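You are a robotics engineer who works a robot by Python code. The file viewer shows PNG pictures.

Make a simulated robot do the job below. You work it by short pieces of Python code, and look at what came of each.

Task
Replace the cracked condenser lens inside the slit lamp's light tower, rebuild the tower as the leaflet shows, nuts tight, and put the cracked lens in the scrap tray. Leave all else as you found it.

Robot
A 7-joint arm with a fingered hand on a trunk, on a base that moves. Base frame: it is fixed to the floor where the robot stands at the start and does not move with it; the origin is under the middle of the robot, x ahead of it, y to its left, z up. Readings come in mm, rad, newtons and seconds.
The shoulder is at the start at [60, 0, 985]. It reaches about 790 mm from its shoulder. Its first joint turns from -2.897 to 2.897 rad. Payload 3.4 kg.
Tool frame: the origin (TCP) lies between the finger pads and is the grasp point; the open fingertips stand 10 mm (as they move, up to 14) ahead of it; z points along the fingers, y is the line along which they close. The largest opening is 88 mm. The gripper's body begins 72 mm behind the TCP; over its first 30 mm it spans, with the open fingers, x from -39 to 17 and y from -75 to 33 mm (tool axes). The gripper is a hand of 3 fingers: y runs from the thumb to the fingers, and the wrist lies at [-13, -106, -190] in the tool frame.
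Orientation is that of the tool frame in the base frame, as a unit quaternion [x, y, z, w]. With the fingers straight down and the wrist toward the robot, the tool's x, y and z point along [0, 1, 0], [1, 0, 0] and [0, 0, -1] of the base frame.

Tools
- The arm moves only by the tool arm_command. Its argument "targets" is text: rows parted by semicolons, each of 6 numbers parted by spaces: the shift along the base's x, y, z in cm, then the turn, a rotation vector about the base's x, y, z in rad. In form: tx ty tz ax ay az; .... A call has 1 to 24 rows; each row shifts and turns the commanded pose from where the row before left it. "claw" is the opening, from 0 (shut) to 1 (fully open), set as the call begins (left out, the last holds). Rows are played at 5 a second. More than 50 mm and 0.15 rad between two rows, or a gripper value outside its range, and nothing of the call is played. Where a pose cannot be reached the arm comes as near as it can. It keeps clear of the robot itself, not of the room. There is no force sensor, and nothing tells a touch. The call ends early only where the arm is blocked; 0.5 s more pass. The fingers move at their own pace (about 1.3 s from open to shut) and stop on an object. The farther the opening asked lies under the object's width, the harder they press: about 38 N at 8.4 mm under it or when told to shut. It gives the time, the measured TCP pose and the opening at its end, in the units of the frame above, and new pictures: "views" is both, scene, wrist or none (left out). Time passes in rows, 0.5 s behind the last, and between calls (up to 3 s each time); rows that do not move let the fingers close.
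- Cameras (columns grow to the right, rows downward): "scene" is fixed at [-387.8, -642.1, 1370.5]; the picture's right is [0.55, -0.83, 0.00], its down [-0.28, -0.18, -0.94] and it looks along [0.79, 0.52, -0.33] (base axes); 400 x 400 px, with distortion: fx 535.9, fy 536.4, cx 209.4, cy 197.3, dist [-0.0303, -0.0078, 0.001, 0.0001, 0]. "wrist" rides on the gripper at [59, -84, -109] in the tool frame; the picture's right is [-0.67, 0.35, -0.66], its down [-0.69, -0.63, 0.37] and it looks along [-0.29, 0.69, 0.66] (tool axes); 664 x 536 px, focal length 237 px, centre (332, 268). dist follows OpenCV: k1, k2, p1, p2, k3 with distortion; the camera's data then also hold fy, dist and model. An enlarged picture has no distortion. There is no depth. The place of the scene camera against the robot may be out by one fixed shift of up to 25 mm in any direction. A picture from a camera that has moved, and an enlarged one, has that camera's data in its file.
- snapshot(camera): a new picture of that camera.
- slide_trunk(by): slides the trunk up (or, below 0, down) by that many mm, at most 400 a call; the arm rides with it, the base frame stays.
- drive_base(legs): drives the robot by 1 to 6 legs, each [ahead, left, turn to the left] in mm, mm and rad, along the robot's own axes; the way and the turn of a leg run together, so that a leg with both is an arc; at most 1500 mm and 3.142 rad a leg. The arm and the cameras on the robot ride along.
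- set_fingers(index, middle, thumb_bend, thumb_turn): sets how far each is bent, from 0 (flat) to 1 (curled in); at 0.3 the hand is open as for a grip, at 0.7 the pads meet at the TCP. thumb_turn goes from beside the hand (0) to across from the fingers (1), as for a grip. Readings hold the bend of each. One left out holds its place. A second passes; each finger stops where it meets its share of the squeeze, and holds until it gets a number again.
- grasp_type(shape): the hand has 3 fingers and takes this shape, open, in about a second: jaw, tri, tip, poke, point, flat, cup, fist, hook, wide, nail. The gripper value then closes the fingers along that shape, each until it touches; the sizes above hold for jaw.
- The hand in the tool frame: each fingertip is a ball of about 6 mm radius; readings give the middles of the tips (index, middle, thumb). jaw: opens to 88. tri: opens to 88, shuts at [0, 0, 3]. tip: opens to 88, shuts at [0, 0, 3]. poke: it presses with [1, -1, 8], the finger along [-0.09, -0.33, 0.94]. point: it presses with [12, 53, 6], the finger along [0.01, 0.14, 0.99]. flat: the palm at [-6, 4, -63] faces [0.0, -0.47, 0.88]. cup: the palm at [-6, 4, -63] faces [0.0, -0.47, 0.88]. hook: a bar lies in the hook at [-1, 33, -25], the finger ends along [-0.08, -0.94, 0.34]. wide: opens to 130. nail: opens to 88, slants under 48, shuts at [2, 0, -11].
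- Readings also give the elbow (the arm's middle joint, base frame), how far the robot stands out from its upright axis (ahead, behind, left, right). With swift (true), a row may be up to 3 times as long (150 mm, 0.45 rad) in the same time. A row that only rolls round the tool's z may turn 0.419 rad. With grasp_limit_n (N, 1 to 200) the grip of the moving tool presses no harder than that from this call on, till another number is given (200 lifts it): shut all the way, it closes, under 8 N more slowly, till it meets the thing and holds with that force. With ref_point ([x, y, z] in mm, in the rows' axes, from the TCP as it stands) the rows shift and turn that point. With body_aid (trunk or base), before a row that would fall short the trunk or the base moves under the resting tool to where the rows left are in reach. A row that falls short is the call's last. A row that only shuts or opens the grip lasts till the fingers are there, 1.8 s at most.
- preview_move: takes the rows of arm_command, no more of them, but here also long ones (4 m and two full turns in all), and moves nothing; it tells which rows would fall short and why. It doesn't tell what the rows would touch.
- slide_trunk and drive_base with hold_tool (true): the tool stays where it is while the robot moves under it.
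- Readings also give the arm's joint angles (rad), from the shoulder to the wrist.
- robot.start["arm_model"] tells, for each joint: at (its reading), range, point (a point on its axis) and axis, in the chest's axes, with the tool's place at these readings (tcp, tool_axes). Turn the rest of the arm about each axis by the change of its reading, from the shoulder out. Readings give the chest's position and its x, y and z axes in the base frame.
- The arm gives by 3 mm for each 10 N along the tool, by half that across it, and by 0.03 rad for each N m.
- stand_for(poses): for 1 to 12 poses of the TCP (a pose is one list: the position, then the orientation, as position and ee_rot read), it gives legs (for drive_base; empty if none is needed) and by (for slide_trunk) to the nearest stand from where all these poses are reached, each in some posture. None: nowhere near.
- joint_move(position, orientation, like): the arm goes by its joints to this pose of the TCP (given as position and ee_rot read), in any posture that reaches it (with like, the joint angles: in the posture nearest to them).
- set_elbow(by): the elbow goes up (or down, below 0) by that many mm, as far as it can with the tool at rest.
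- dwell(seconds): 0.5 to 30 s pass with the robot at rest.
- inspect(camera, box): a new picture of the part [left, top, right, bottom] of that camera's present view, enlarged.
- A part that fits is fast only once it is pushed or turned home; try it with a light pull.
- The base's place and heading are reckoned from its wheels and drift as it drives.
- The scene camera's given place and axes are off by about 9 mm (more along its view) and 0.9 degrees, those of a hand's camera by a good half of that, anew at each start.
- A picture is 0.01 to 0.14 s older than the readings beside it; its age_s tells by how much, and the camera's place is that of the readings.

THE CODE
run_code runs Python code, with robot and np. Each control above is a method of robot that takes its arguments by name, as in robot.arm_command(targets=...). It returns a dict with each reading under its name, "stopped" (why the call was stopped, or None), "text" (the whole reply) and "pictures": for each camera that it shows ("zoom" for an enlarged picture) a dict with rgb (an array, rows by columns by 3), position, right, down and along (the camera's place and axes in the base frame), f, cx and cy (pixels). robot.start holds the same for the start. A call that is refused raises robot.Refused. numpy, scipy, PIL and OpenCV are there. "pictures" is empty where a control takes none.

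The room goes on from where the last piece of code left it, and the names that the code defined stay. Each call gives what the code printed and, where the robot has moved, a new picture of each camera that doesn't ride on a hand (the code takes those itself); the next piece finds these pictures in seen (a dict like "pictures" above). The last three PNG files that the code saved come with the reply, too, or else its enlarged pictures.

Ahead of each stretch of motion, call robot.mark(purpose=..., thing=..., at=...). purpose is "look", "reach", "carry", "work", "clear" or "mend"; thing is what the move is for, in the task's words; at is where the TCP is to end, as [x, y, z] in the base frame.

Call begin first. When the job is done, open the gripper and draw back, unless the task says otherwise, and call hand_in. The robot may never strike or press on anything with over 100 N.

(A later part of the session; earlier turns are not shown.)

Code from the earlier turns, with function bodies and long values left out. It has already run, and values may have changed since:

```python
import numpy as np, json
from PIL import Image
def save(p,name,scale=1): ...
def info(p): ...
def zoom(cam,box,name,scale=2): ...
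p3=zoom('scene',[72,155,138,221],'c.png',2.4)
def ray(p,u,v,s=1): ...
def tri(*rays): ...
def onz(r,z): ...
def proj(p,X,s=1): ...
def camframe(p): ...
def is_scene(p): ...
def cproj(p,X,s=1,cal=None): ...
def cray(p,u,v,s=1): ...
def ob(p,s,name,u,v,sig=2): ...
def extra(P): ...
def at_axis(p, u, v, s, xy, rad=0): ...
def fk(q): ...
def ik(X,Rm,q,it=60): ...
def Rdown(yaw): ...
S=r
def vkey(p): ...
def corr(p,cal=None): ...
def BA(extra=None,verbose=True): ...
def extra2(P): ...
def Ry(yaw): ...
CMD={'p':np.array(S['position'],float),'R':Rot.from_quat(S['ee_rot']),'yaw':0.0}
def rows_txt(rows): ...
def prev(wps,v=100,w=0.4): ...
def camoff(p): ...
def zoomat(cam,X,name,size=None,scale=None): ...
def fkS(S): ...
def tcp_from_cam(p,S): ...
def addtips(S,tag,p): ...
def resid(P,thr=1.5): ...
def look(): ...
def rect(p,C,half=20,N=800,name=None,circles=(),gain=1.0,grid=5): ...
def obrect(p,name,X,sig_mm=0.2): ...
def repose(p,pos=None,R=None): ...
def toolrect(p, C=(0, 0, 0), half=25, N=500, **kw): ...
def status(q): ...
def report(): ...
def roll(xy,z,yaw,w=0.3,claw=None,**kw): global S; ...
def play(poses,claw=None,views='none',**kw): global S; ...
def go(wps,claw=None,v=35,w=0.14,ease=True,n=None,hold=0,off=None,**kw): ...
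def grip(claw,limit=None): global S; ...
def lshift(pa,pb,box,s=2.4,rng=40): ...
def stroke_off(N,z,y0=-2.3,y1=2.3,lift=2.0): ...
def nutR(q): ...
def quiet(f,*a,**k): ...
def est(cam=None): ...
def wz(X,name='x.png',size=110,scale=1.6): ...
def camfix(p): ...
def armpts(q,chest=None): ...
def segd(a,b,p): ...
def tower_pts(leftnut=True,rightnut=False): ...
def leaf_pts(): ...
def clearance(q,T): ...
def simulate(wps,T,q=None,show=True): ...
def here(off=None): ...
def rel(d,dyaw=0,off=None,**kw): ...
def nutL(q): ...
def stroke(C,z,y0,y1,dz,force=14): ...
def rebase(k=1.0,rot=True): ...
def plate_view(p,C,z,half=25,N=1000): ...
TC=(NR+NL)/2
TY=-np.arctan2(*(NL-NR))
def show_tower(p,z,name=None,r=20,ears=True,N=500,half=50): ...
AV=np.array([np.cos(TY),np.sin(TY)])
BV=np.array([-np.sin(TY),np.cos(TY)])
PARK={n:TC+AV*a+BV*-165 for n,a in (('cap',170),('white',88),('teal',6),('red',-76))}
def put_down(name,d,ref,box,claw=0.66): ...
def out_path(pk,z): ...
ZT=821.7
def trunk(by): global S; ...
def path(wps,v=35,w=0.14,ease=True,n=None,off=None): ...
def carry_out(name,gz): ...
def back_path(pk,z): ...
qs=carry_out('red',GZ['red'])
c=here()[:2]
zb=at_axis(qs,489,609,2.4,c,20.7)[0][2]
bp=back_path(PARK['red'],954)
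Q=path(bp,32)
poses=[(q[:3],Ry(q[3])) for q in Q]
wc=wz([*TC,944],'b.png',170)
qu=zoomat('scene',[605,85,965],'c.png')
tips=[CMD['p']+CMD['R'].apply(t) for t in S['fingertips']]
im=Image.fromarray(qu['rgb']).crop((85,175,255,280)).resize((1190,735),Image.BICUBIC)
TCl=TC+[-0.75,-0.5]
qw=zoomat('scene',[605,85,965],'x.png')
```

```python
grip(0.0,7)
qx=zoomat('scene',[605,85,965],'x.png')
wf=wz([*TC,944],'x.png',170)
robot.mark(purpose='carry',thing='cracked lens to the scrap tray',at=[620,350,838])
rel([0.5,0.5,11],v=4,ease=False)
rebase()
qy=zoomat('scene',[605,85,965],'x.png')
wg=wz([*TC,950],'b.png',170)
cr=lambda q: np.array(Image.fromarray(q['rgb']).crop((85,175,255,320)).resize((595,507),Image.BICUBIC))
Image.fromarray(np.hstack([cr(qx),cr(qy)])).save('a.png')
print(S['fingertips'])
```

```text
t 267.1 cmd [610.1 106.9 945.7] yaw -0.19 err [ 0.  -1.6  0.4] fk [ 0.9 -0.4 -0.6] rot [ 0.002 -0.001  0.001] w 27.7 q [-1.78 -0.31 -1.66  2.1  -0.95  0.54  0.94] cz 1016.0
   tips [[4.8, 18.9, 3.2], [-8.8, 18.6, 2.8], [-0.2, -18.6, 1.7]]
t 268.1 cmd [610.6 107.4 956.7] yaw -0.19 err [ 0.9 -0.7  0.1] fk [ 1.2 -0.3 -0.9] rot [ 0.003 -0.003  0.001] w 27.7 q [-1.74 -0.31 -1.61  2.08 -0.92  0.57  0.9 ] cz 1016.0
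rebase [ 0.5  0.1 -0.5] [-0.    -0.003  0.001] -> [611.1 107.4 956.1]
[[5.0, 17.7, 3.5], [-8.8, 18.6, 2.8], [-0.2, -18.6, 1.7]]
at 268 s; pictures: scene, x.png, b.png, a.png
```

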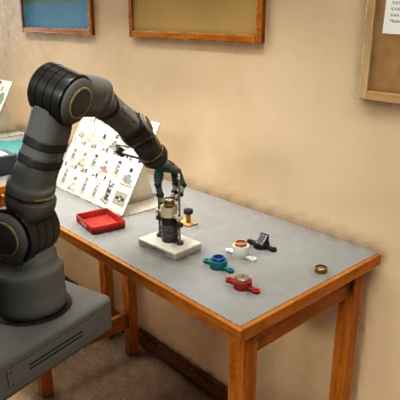

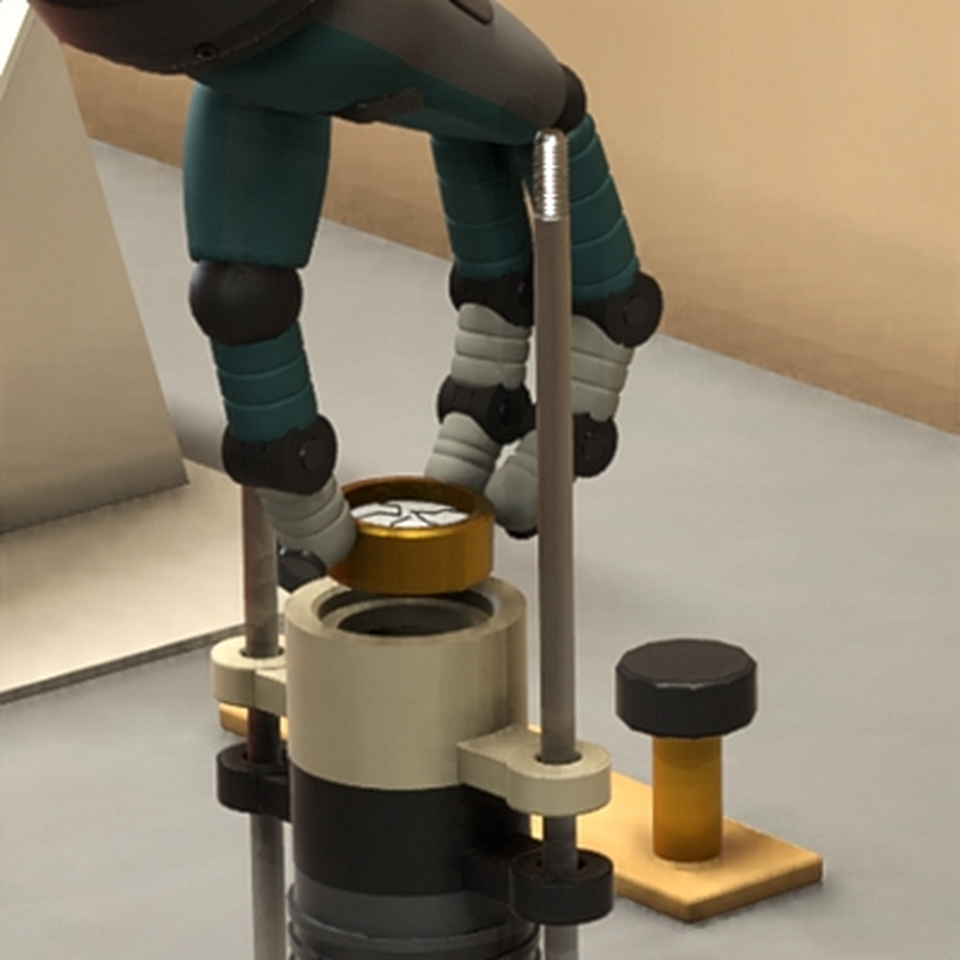

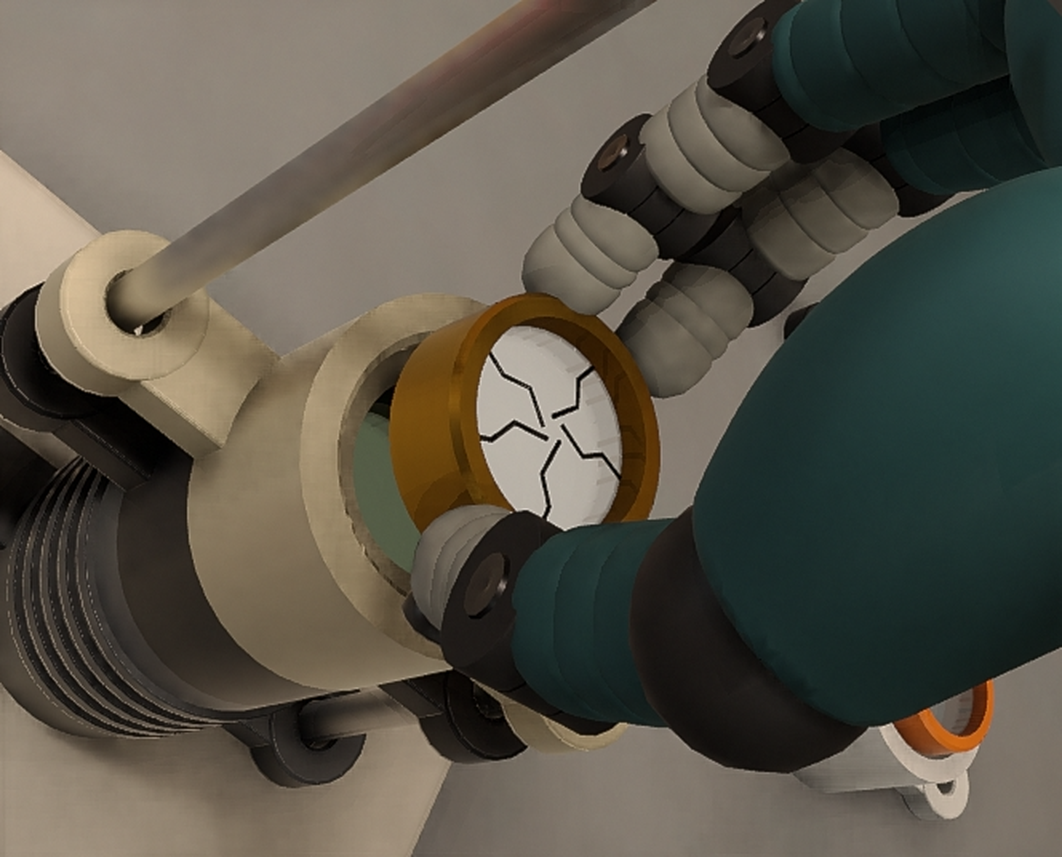

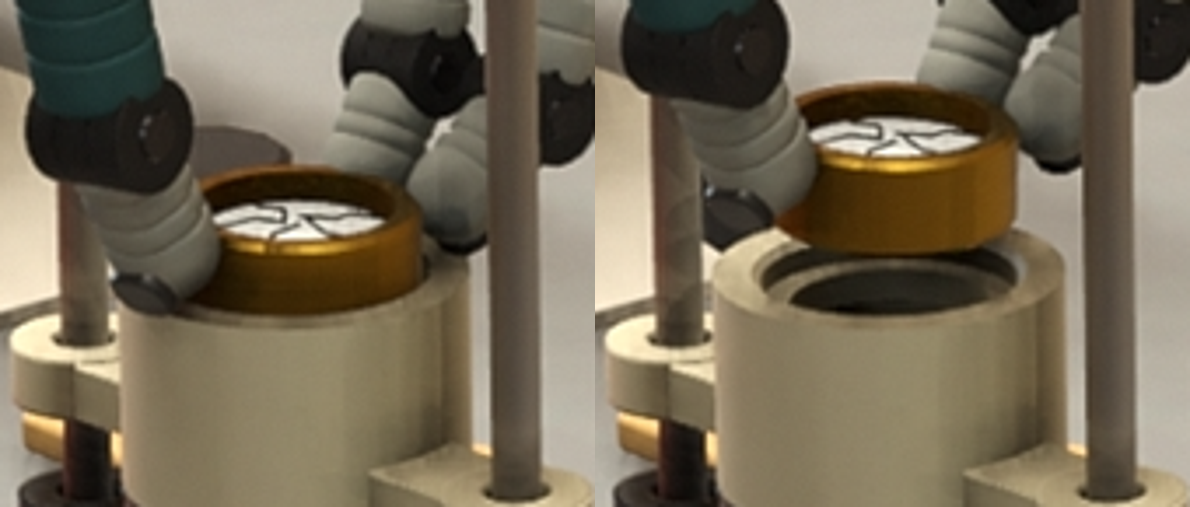

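```python
print('lens top',at_axis(qy,407,503,2.4,here()[:2]),'bottom',at_axis(qy,408,594,2.4,here()[:2],15))
tp=zoom('scene',[68,188,134,254],'c.png',2.4)
zt_=ZT+22
cs=[onz(cray(p3,u,v,2.4),zt_) for u,v in [(62,862),(500,773),(768,950)]]; print(cs,(cs[0]+cs[2])/2)
TR=((cs[0]+cs[2])/2)[:2]
wp=[(*TCl,1000,TY,14),(*TCl,1048,TY,20),(*(TC+BV*10),1056,TY,20),(*(TC-AV*15+BV*100),1054,TY),(*(TC+(TR-TC)*0.93),960,TY),(*TR,890,TY),(*TR,850,TY,20)]
simulate(wp,tower_pts(False)); simulate(wp,leaf_pts())
```

```text
lens top (array([611. , 105.6, 955.8]), -0.4) bottom (array([599. ,  96.6, 944.5]), -0.2)
[array([614.7, 445.2, 843.7]), array([702.2, 409.2, 843.7]), array([654.9, 295.3, 843.7])] [634.8  370.25 843.7 ]
no ik at [634.1 360.6 932.7  -0.2]
{'fore': 113, 'wrist': 97, 'hand': 24, 'cam': 42} end elbow [ 412.   75. 1130.] [-2.83 -1.11 -1.62  1.62 -1.76  1.46  1.55]
no ik at [634.1 360.6 932.7  -0.2]
{'fore': 255, 'wrist': 239, 'hand': 176, 'cam': 194} end elbow [ 412.   75. 1130.] [-2.83 -1.11 -1.62  1.62 -1.76  1.46  1.55]
at 268 s; pictures: c.png
```

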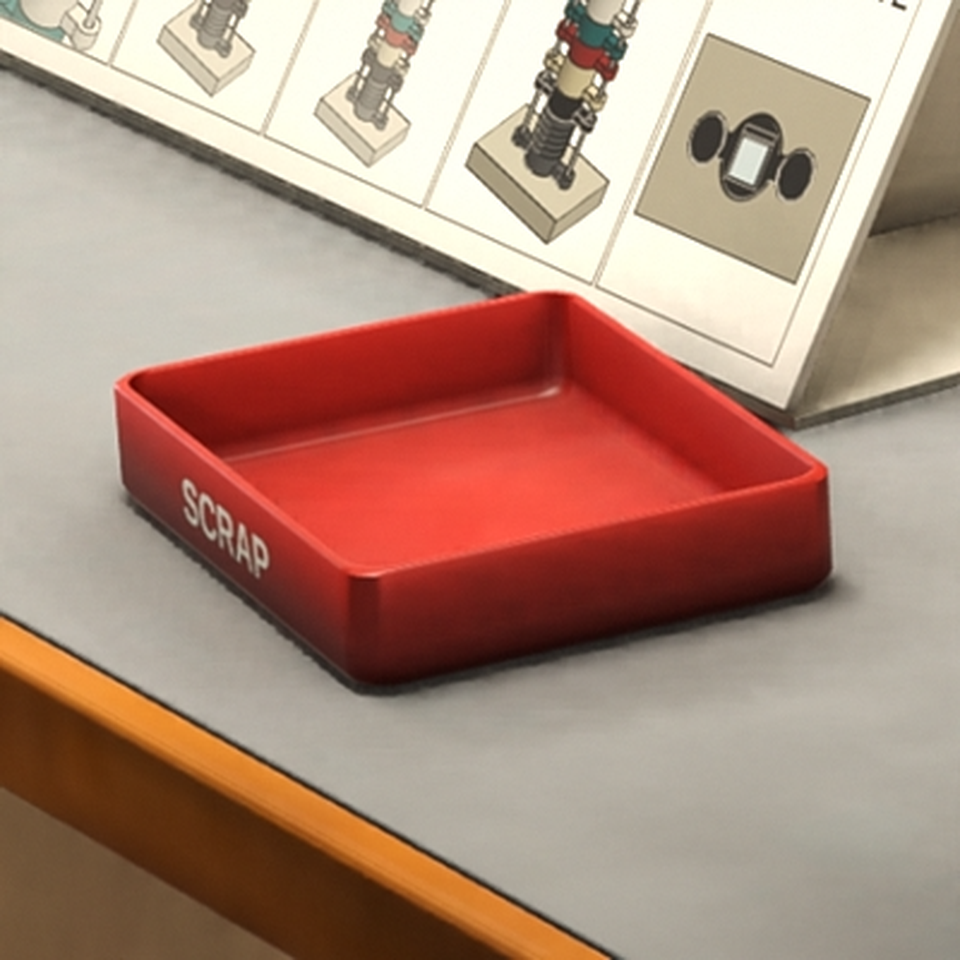

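```python
TR=np.array([632.,366.])
for y in (TY,0.3,0.6):
    wp=[(*TCl,1000,TY,14),(*TCl,1048,TY,20),(*(TC+BV*10),1056,TY,20),(*(TC-AV*15+BV*100),1054,TY+0.2*(y-TY)),(*(TC+(TR-TC)*0.93),960,TY+0.8*(y-TY)),(*TR,890,y),(*TR,838,y,20)]
    print(y); simulate(wp,tower_pts(False))
    prev([w_[:4] for w_ in wp],v=45,w=0.15)
```

```text
-0.19482156296053102
no ik at [631.9 362.3 910.3  -0.2]
{'fore': 114, 'wrist': 98, 'hand': 24, 'cam': 42} end elbow [ 418.   73. 1116.] [-2.83 -1.17 -1.63  1.65 -1.82  1.46  1.59]
11 every row is in reach
fingertips at the last pose, as now bent (base frame): [[651.0, 369.0, 836.0], [649.0, 355.0, 836.0], [614.0, 371.0, 837.0]]
0.3
{'fore': 114, 'wrist': 98, 'hand': 24, 'cam': 42} end elbow [ 397.   75. 1157.] [-2.83 -0.94 -2.02  1.78 -1.69  0.77  1.32]
11 every row is in reach
fingertips at the last pose, as now bent (base frame): [[647.0, 377.0, 836.0], [652.0, 364.0, 836.0], [614.0, 362.0, 837.0]]
0.6
{'fore': 103, 'wrist': 98, 'hand': 24, 'cam': 42} end elbow [ 389.   70. 1167.] [-2.8  -0.89 -2.1   1.77 -1.45  0.51  0.87]
11 every row is in reach
fingertips at the last pose, as now bent (base frame): [[643.0, 381.0, 836.0], [652.0, 370.0, 836.0], [616.0, 356.0, 837.0]]
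at 268 s; pictures: scene
```

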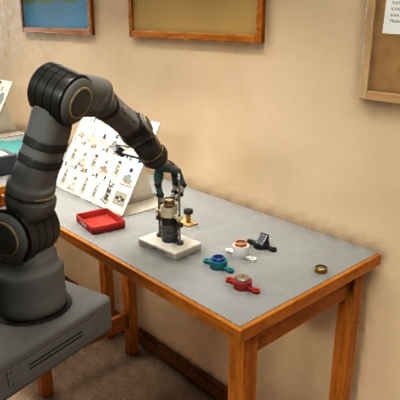

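```python
y=0.45
wp=[(*TCl,1000,TY,14),(*TCl,1046,TY,20),(*(TC+BV*8),1056,TY,20),(*(TC-AV*15+BV*100),1054,TY+0.2*(y-TY)),(*(TC+(TR-TC)*0.93),960,TY+0.8*(y-TY)),(*TR,895,y),(*TR,864,y,20)]
go(wp,v=30)
rebase()
wh=wz([*TR,830],'b.png',300)
qz=zoom('scene',[68,175,134,241],'c.png',2.4)
rect(wh,[*TR,843.7],80,800,'a.png',grid=10,circles=[(*here()[:2],15)]);
```

```text
t 272.9 cmd [631.3 367.4 864. ] yaw 0.45 err [ 0.3 -0.2  2. ] fk [ 1.1 -1.6  0.7] rot [ 0.003  0.008 -0.001] w 25.4 q [-2.78 -0.86 -2.02  1.77 -1.48  0.65  1.03] cz 1016.3
rebase [ 0.4 -0.4  0.8] [ 0.     0.006 -0.002] -> [631.7 367.1 864.8]
at 273 s; pictures: scene, b.png, c.png, a.png
```

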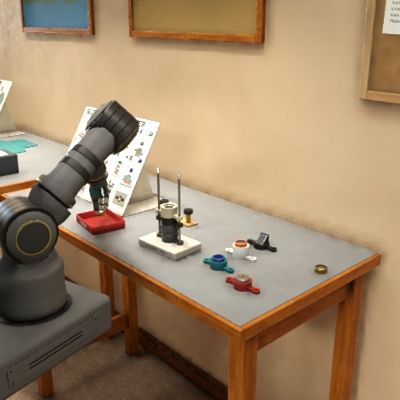

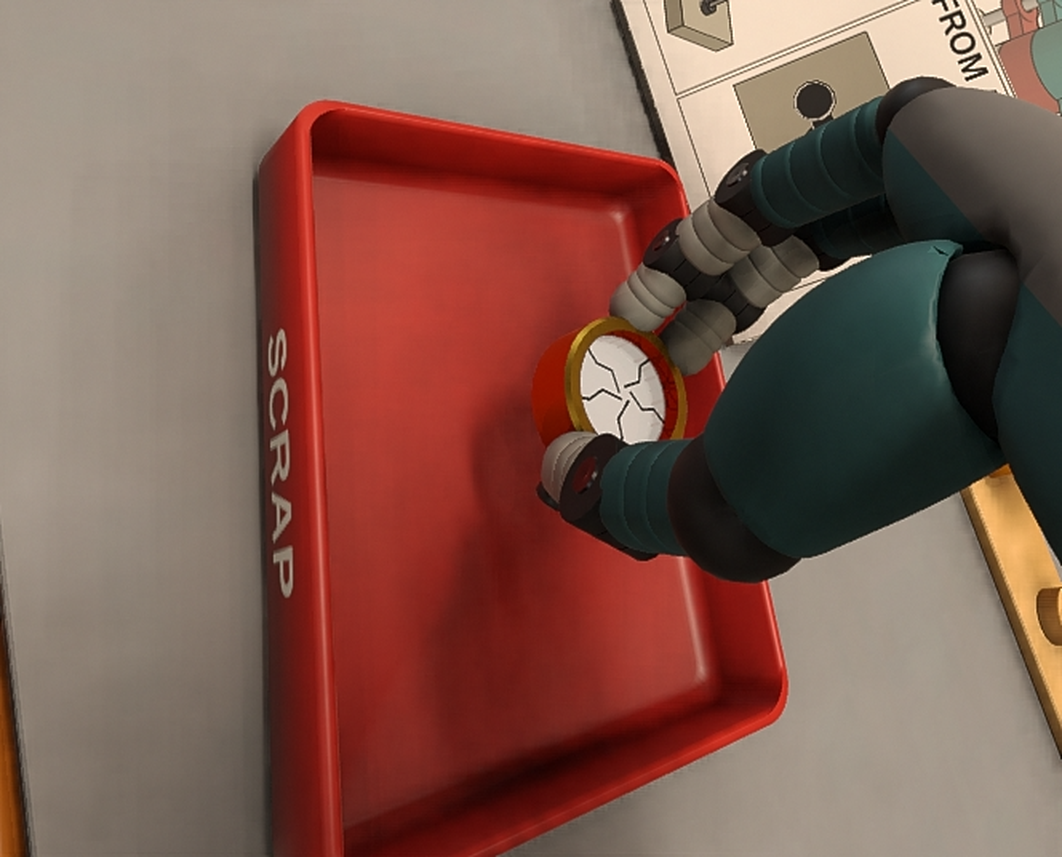

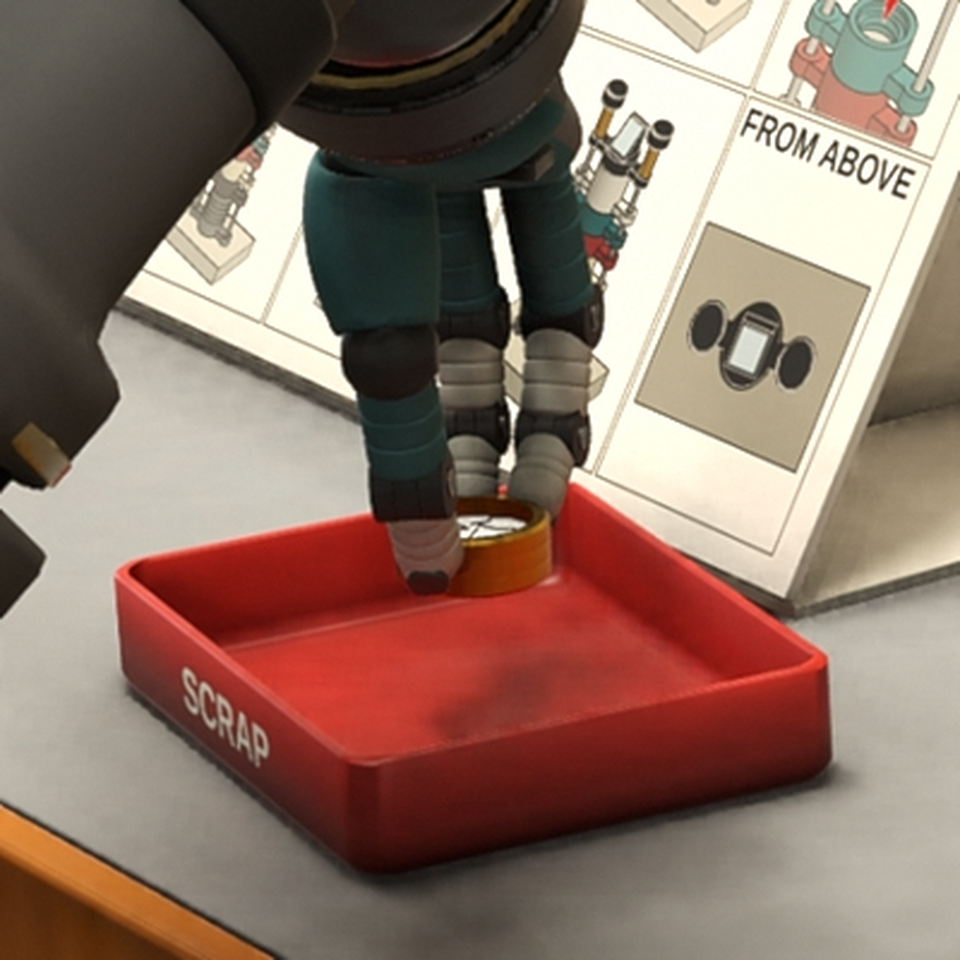

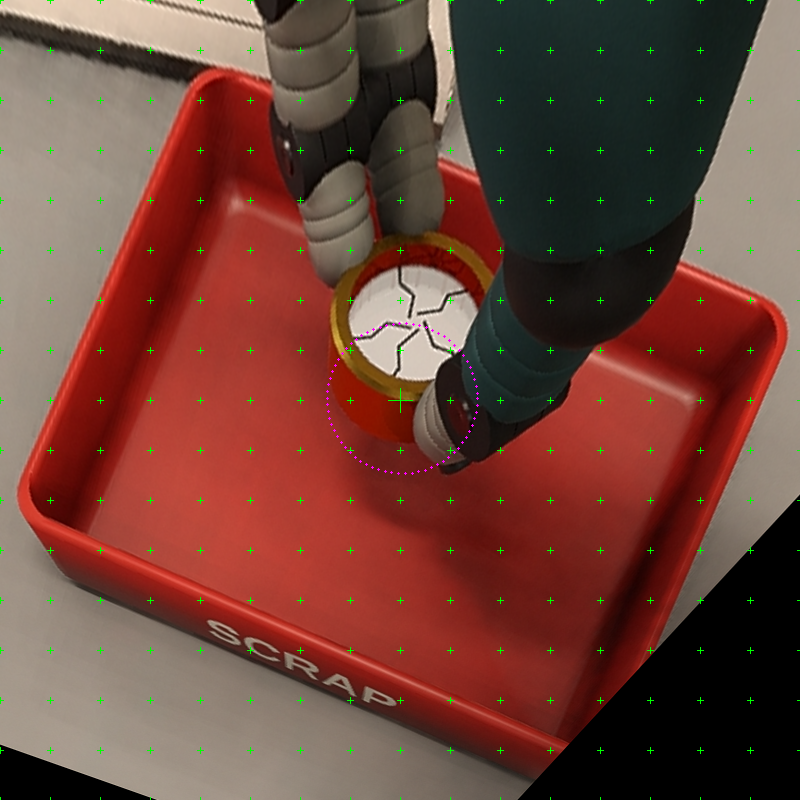

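```python
fl=tri(cray(qz,553,581,2.4),cray(wh,618,212,1.6)); print('floor corner',fl,'rim',tri(cray(qz,122,573,2.4),cray(wh,312,108,1.6)),tri(cray(qz,820,657,2.4),cray(wh,782,712,1.6)))
zb=at_axis(qz,480,596,2.4,here()[:2],15)[0][2]; print('lens bottom',zb,CMD['p'][2]-zb)
d=zb-max(min(fl[0][2],827),824.5)-0.3; print(d)
rel([0,0,-d],v=8)
qa1=zoom('scene',[68,175,134,241],'x.png',2.4)
robot.mark(purpose='clear',thing='cracked lens in the scrap tray',at=[*TR,900])
grip(0.46)
qa2=zoom('scene',[68,175,134,241],'c.png',2.4)
wi=wz([*TR,835],'b.png',200)
rebase()
```

```text
floor corner (array([690.1, 401.2, 826.9]), [0.8, 0.8]) rim (array([610.4, 440.5, 845.6]), [0.5, 0.5]) (array([645.4, 289.7, 847.1]), [1.7, 1.7])
lens bottom 854.9 9.866436363636353
27.7
t 274.3 cmd [631.7 367.1 837.1] yaw 0.45 err [-0.5  0.1  0.6] fk [-0.1 -1.2 -0.2] rot [-0.     0.007  0.002] w 23.8 q [-2.78 -0.96 -2.    1.78 -1.64  0.68  1.11] cz 1015.9
t 275.7 cmd [631.7 367.1 837.1] yaw 0.45 err [-0.5 -0.2  0.4] fk [ 0.3 -1.9 -0.3] rot [0.003 0.008 0.002] w 38.1 q [-2.77 -0.96 -2.    1.78 -1.64  0.67  1.11] cz 1015.8
   tips [[4.9, 26.2, 3.3], [-8.9, 25.5, 4.0], [0.7, -26.7, 3.3]]
rebase [-0.2 -0.6 -0.1] [ 0.001  0.005 -0.   ] -> [631.4 366.5 836.9]
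at 276 s; pictures: scene, x.png, c.png, b.png
```

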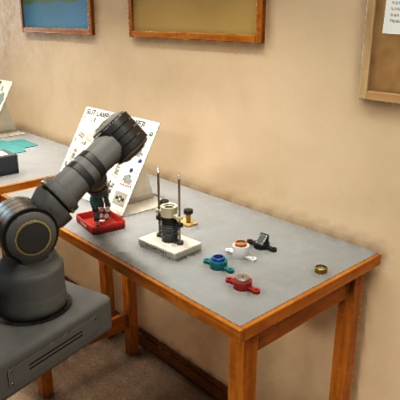

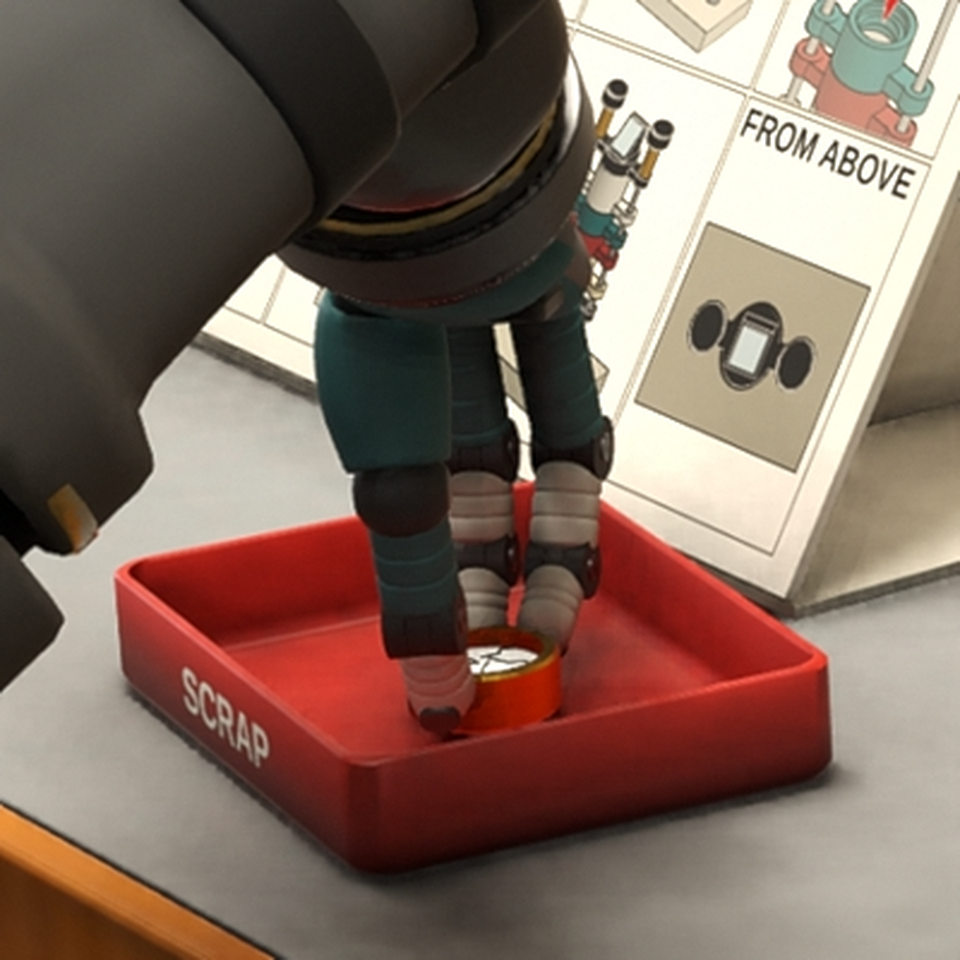

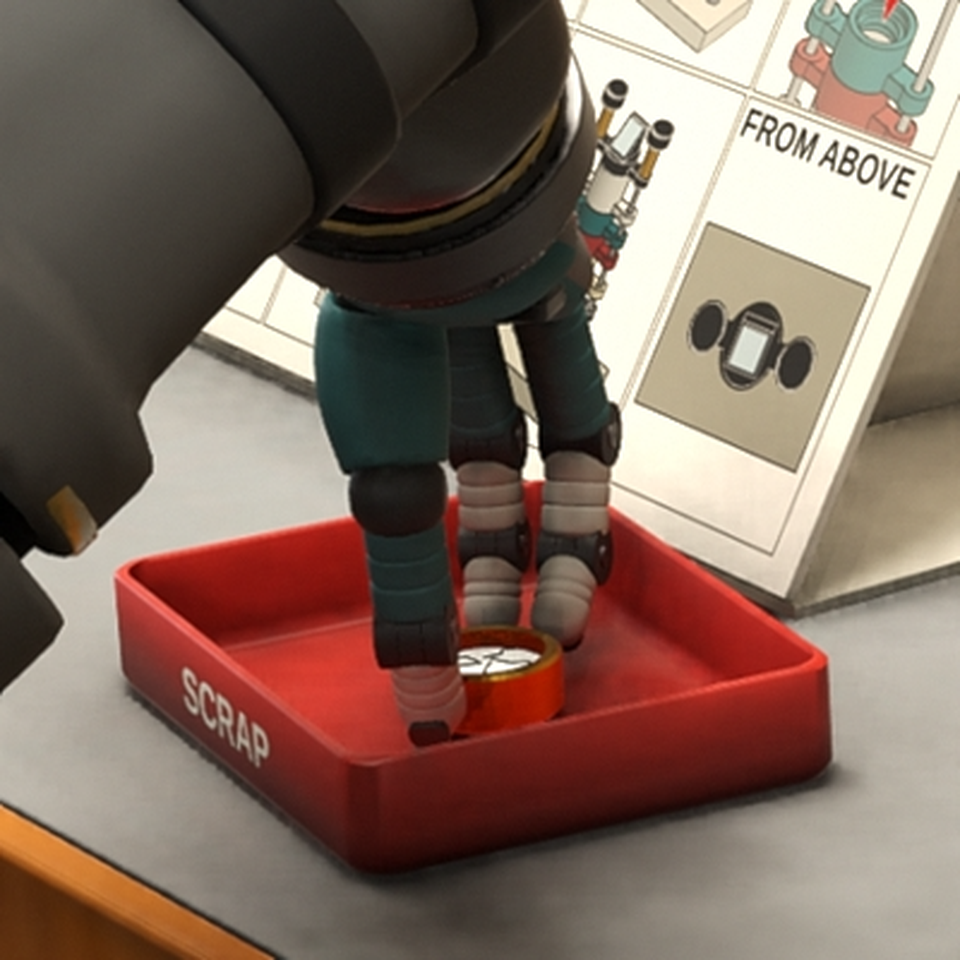

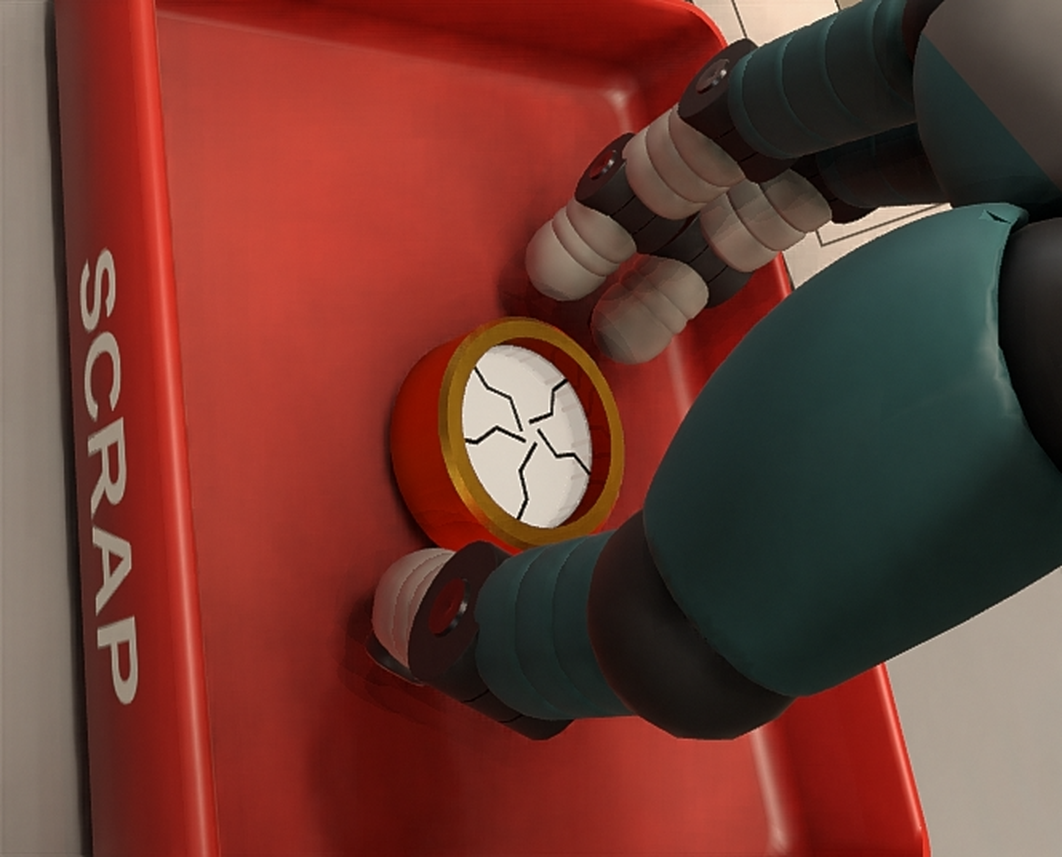

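```python
LN=np.array([696.0,-270.8]); yl=-0.55
robot.mark(purpose='reach',thing='new lens',at=[*LN,834.5])
wp=[(*TR,880,0.45,20),(*(TC+(TR-TC)*0.9),975,0.35),(*(TC-AV*25+BV*105),1058,0.0),(*(TC-AV*15-BV*90),1058,-0.25),(670,-200,960,-0.5),(*LN,885,yl),(*LN,845,yl,20)]
simulate(wp,tower_pts(False)); prev([w_[:4] for w_ in wp],v=50,w=0.15)
go(wp,v=40,claw=0.46)
rebase()
wj=wz([*LN,832],'b.png',150)
qb1=zoomat('scene',[*LN,845],'c.png')
rect(wj,[*LN,833.4],25,700,'a.png',circles=[15,12],gain=1.5);
print(S['fingertips'])
```

```text
{'fore': 115, 'wrist': 122, 'hand': 109, 'cam': 97} end elbow [ 311. -111. 1056.] [-1.98 -1.38 -1.85  0.94 -1.47  0.85  0.37]
18 every row is in reach
fingertips at the last pose, as now bent (base frame): [[722.0, -278.0, 843.0], [714.0, -290.0, 842.0], [674.0, -255.0, 842.0]]
t 282.5 cmd [ 696.8 -269.4  845. ] yaw -0.55 err [ 0.9  0.1 -0.9] fk [ 3.4  1.2 -0.8] rot [-0.005  0.002 -0.003] w 38.2 q [-2.   -1.33 -1.95  0.95 -1.38  0.8   0.38] cz 1018.6
rebase [ 1.7  1.3 -0.7] [-0.008  0.001 -0.003] -> [ 698.6 -268.1  844.3]
[[4.9, 26.2, 3.3], [-8.9, 25.5, 4.0], [0.7, -26.7, 3.3]]
at 283 s; pictures: scene, b.png, c.png, a.png
```

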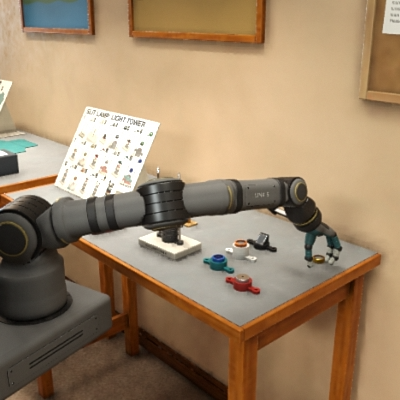

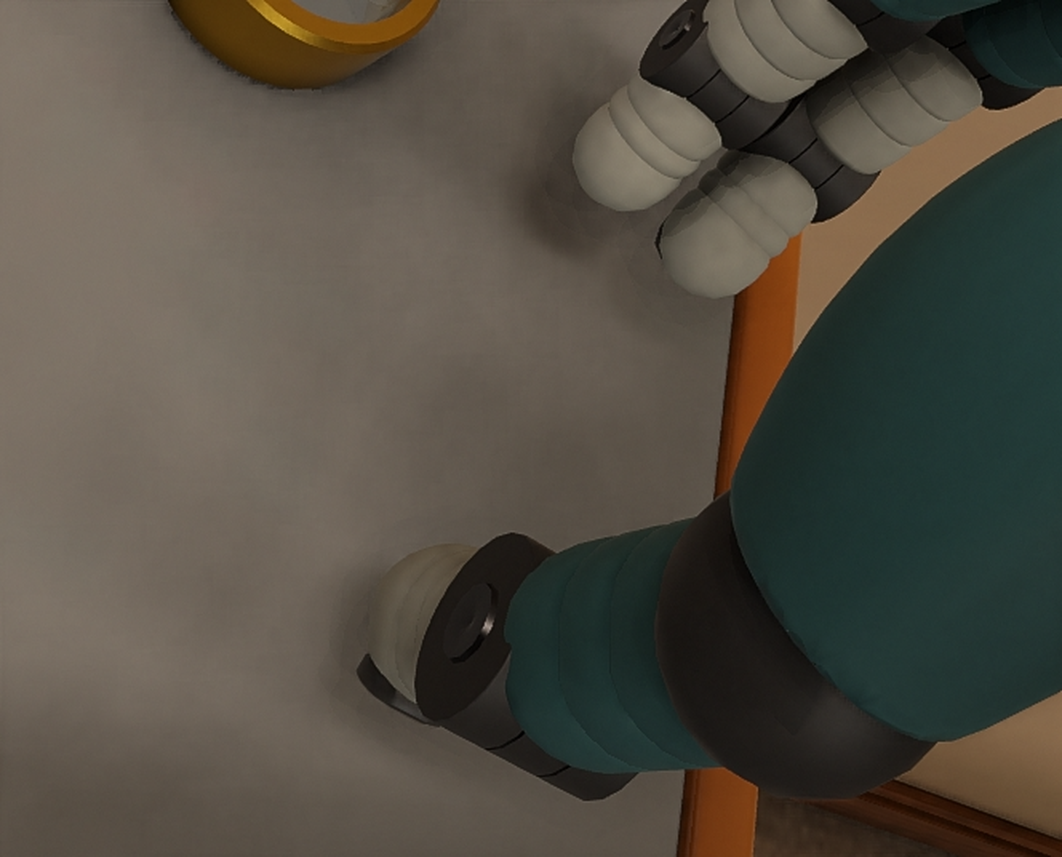

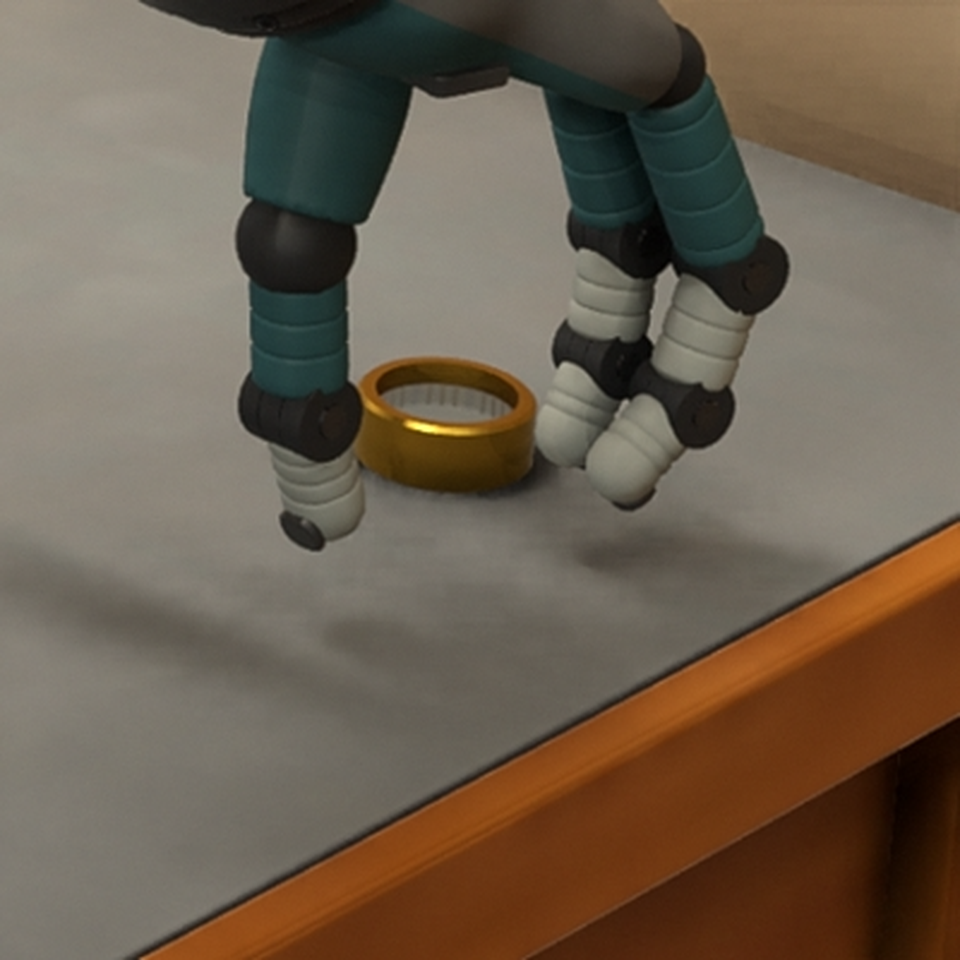

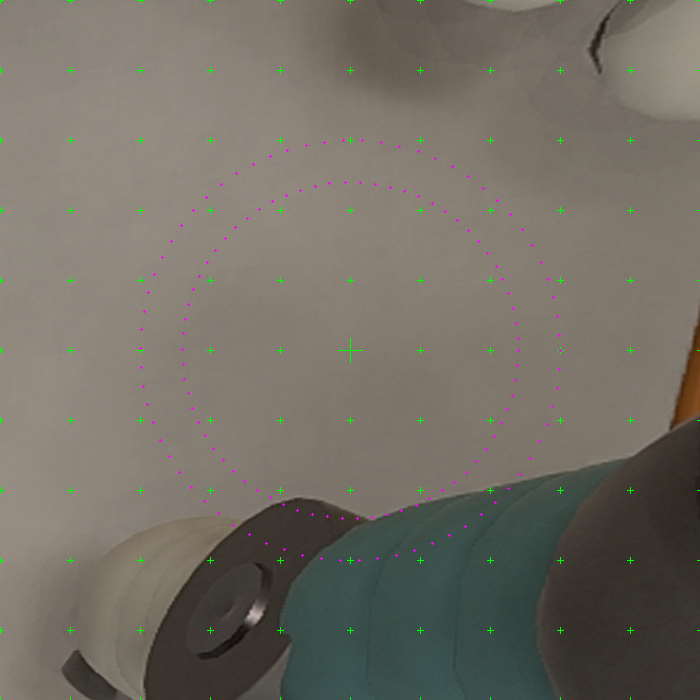

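```python
g=onz(cray(qb1,447,392,2.4),833.5); print('scene',g)
wk=wz(g,'b.png',130)
rect(wk,[g[0],g[1],833.4],25,700,'a.png',circles=[15,12],gain=1.5);
zoom('scene',[195,215,335,305],'c.png',2.4);
```

```text
scene [ 745.9 -245.1  833.5]
at 283 s; pictures: b.png, a.png, c.png
```

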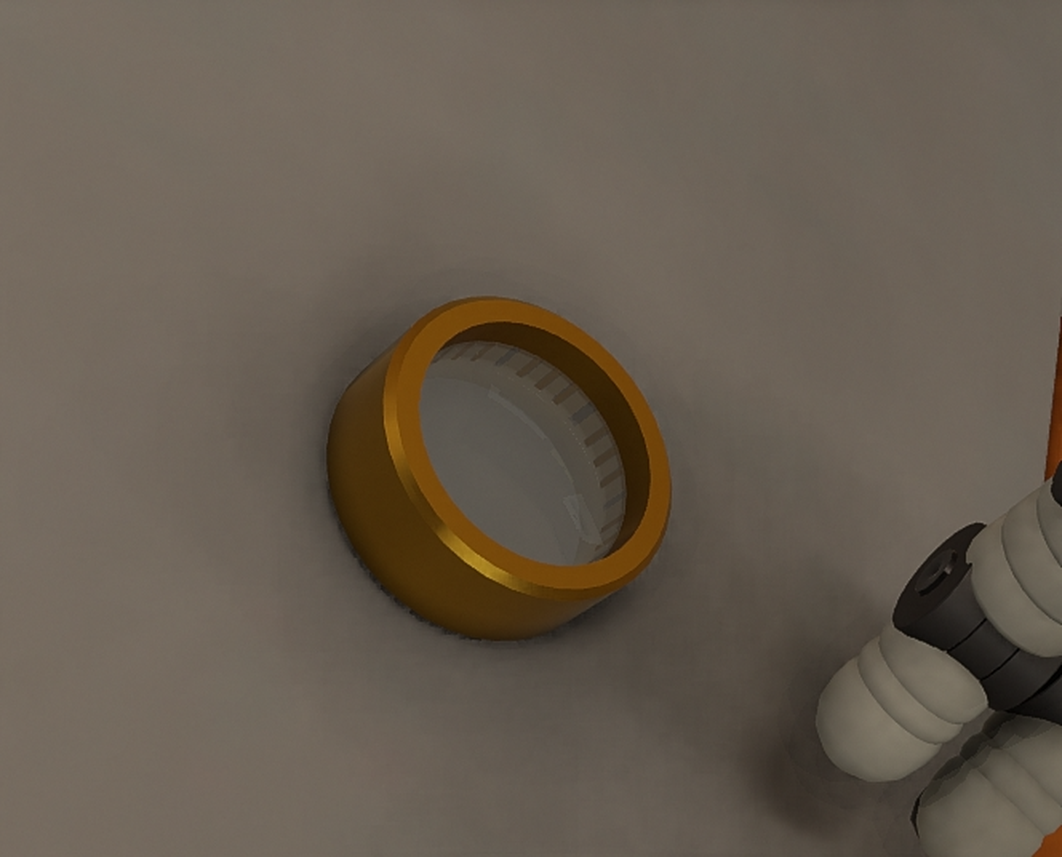

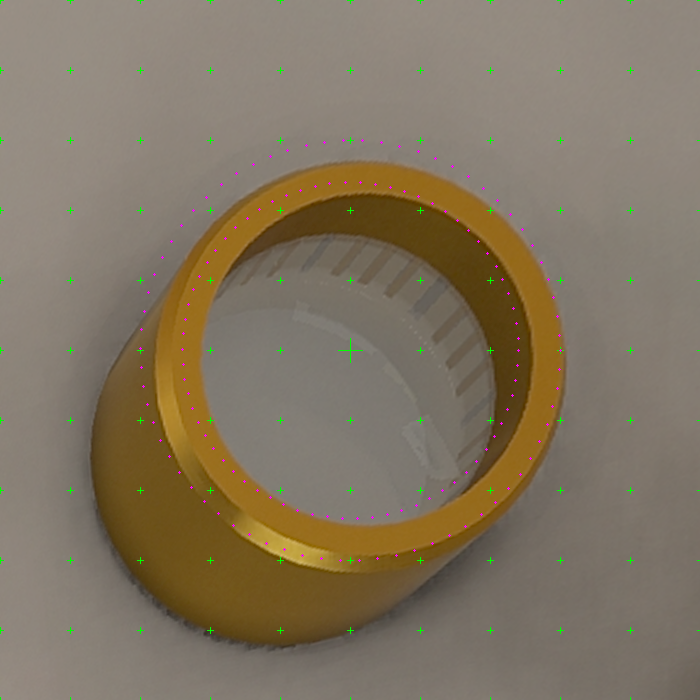

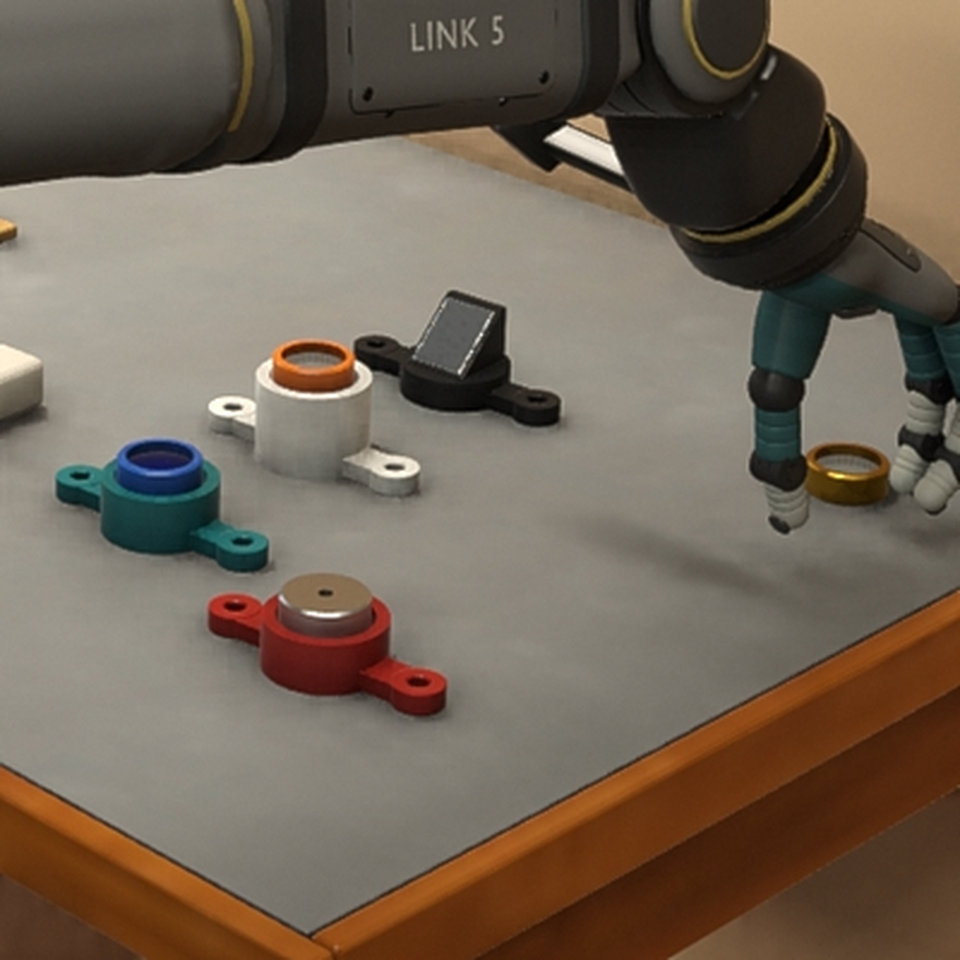

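```python
LN=np.array([744.9,-245.8]); yl=-0.56
robot.mark(purpose='reach',thing='new lens',at=[*LN,835])
h=here()
wp=[(h[0]+8,h[1]+4,856,yl,12),(*(LN-[5,2.5]),856,yl,18),(*LN,851,yl,8),(*LN,845,yl,8)]
simulate(wp,tower_pts(False)); prev([w_[:4] for w_ in wp]+[(*LN,835,yl)],v=15,w=0.15)
```

```text
{'fore': 182, 'wrist': 211, 'hand': 227, 'cam': 215} end elbow [ 365.  -72. 1048.] [-2.23 -1.41 -1.94  0.64 -1.36  0.86  0.32]
6 every row is in reach
fingertips at the last pose, as now bent (base frame): [[769.0, -254.0, 833.0], [761.0, -266.0, 832.0], [721.0, -231.0, 833.0]]
at 283 s; pictures: scene
```

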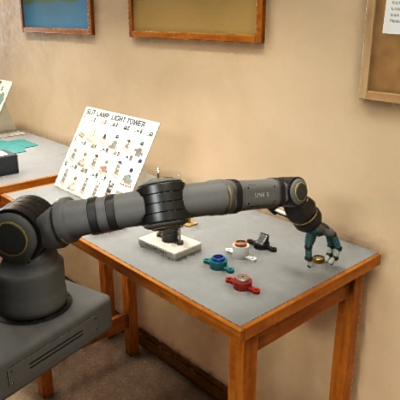

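```python
go(wp,v=15)
rebase()
wj=wz([*LN,832],'b.png',150)
qb1=zoomat('scene',[*LN,845],'c.png')
rect(wj,[*LN,834],25,700,'a.png',circles=[15,12],gain=1.5);
tips=[CMD['p']+CMD['R'].apply(t) for t in S['fingertips']]; print(np.round(tips,1),here())
```

```text
t 284.9 cmd [ 745.7 -244.4  845. ] yaw -0.56 err [-2.2 -1.3  0.9] fk [-0.3 -2.1 -0.4] rot [ 0.006 -0.003  0.007] w 38.2 q [-2.23 -1.41 -1.94  0.63 -1.36  0.86  0.3 ] cz 1018.6
rebase [-1.8 -0.9  0.1] [ 0.005 -0.003  0.007] -> [ 743.9 -245.3  845.1]
[[ 768.8 -254.9  841.9]
 [ 760.9 -266.3  841.1]
 [ 721.6 -230.7  841.8]] [ 743.05913992 -246.69206681  845.12318295]
at 285 s; pictures: scene, b.png, c.png, a.png
```

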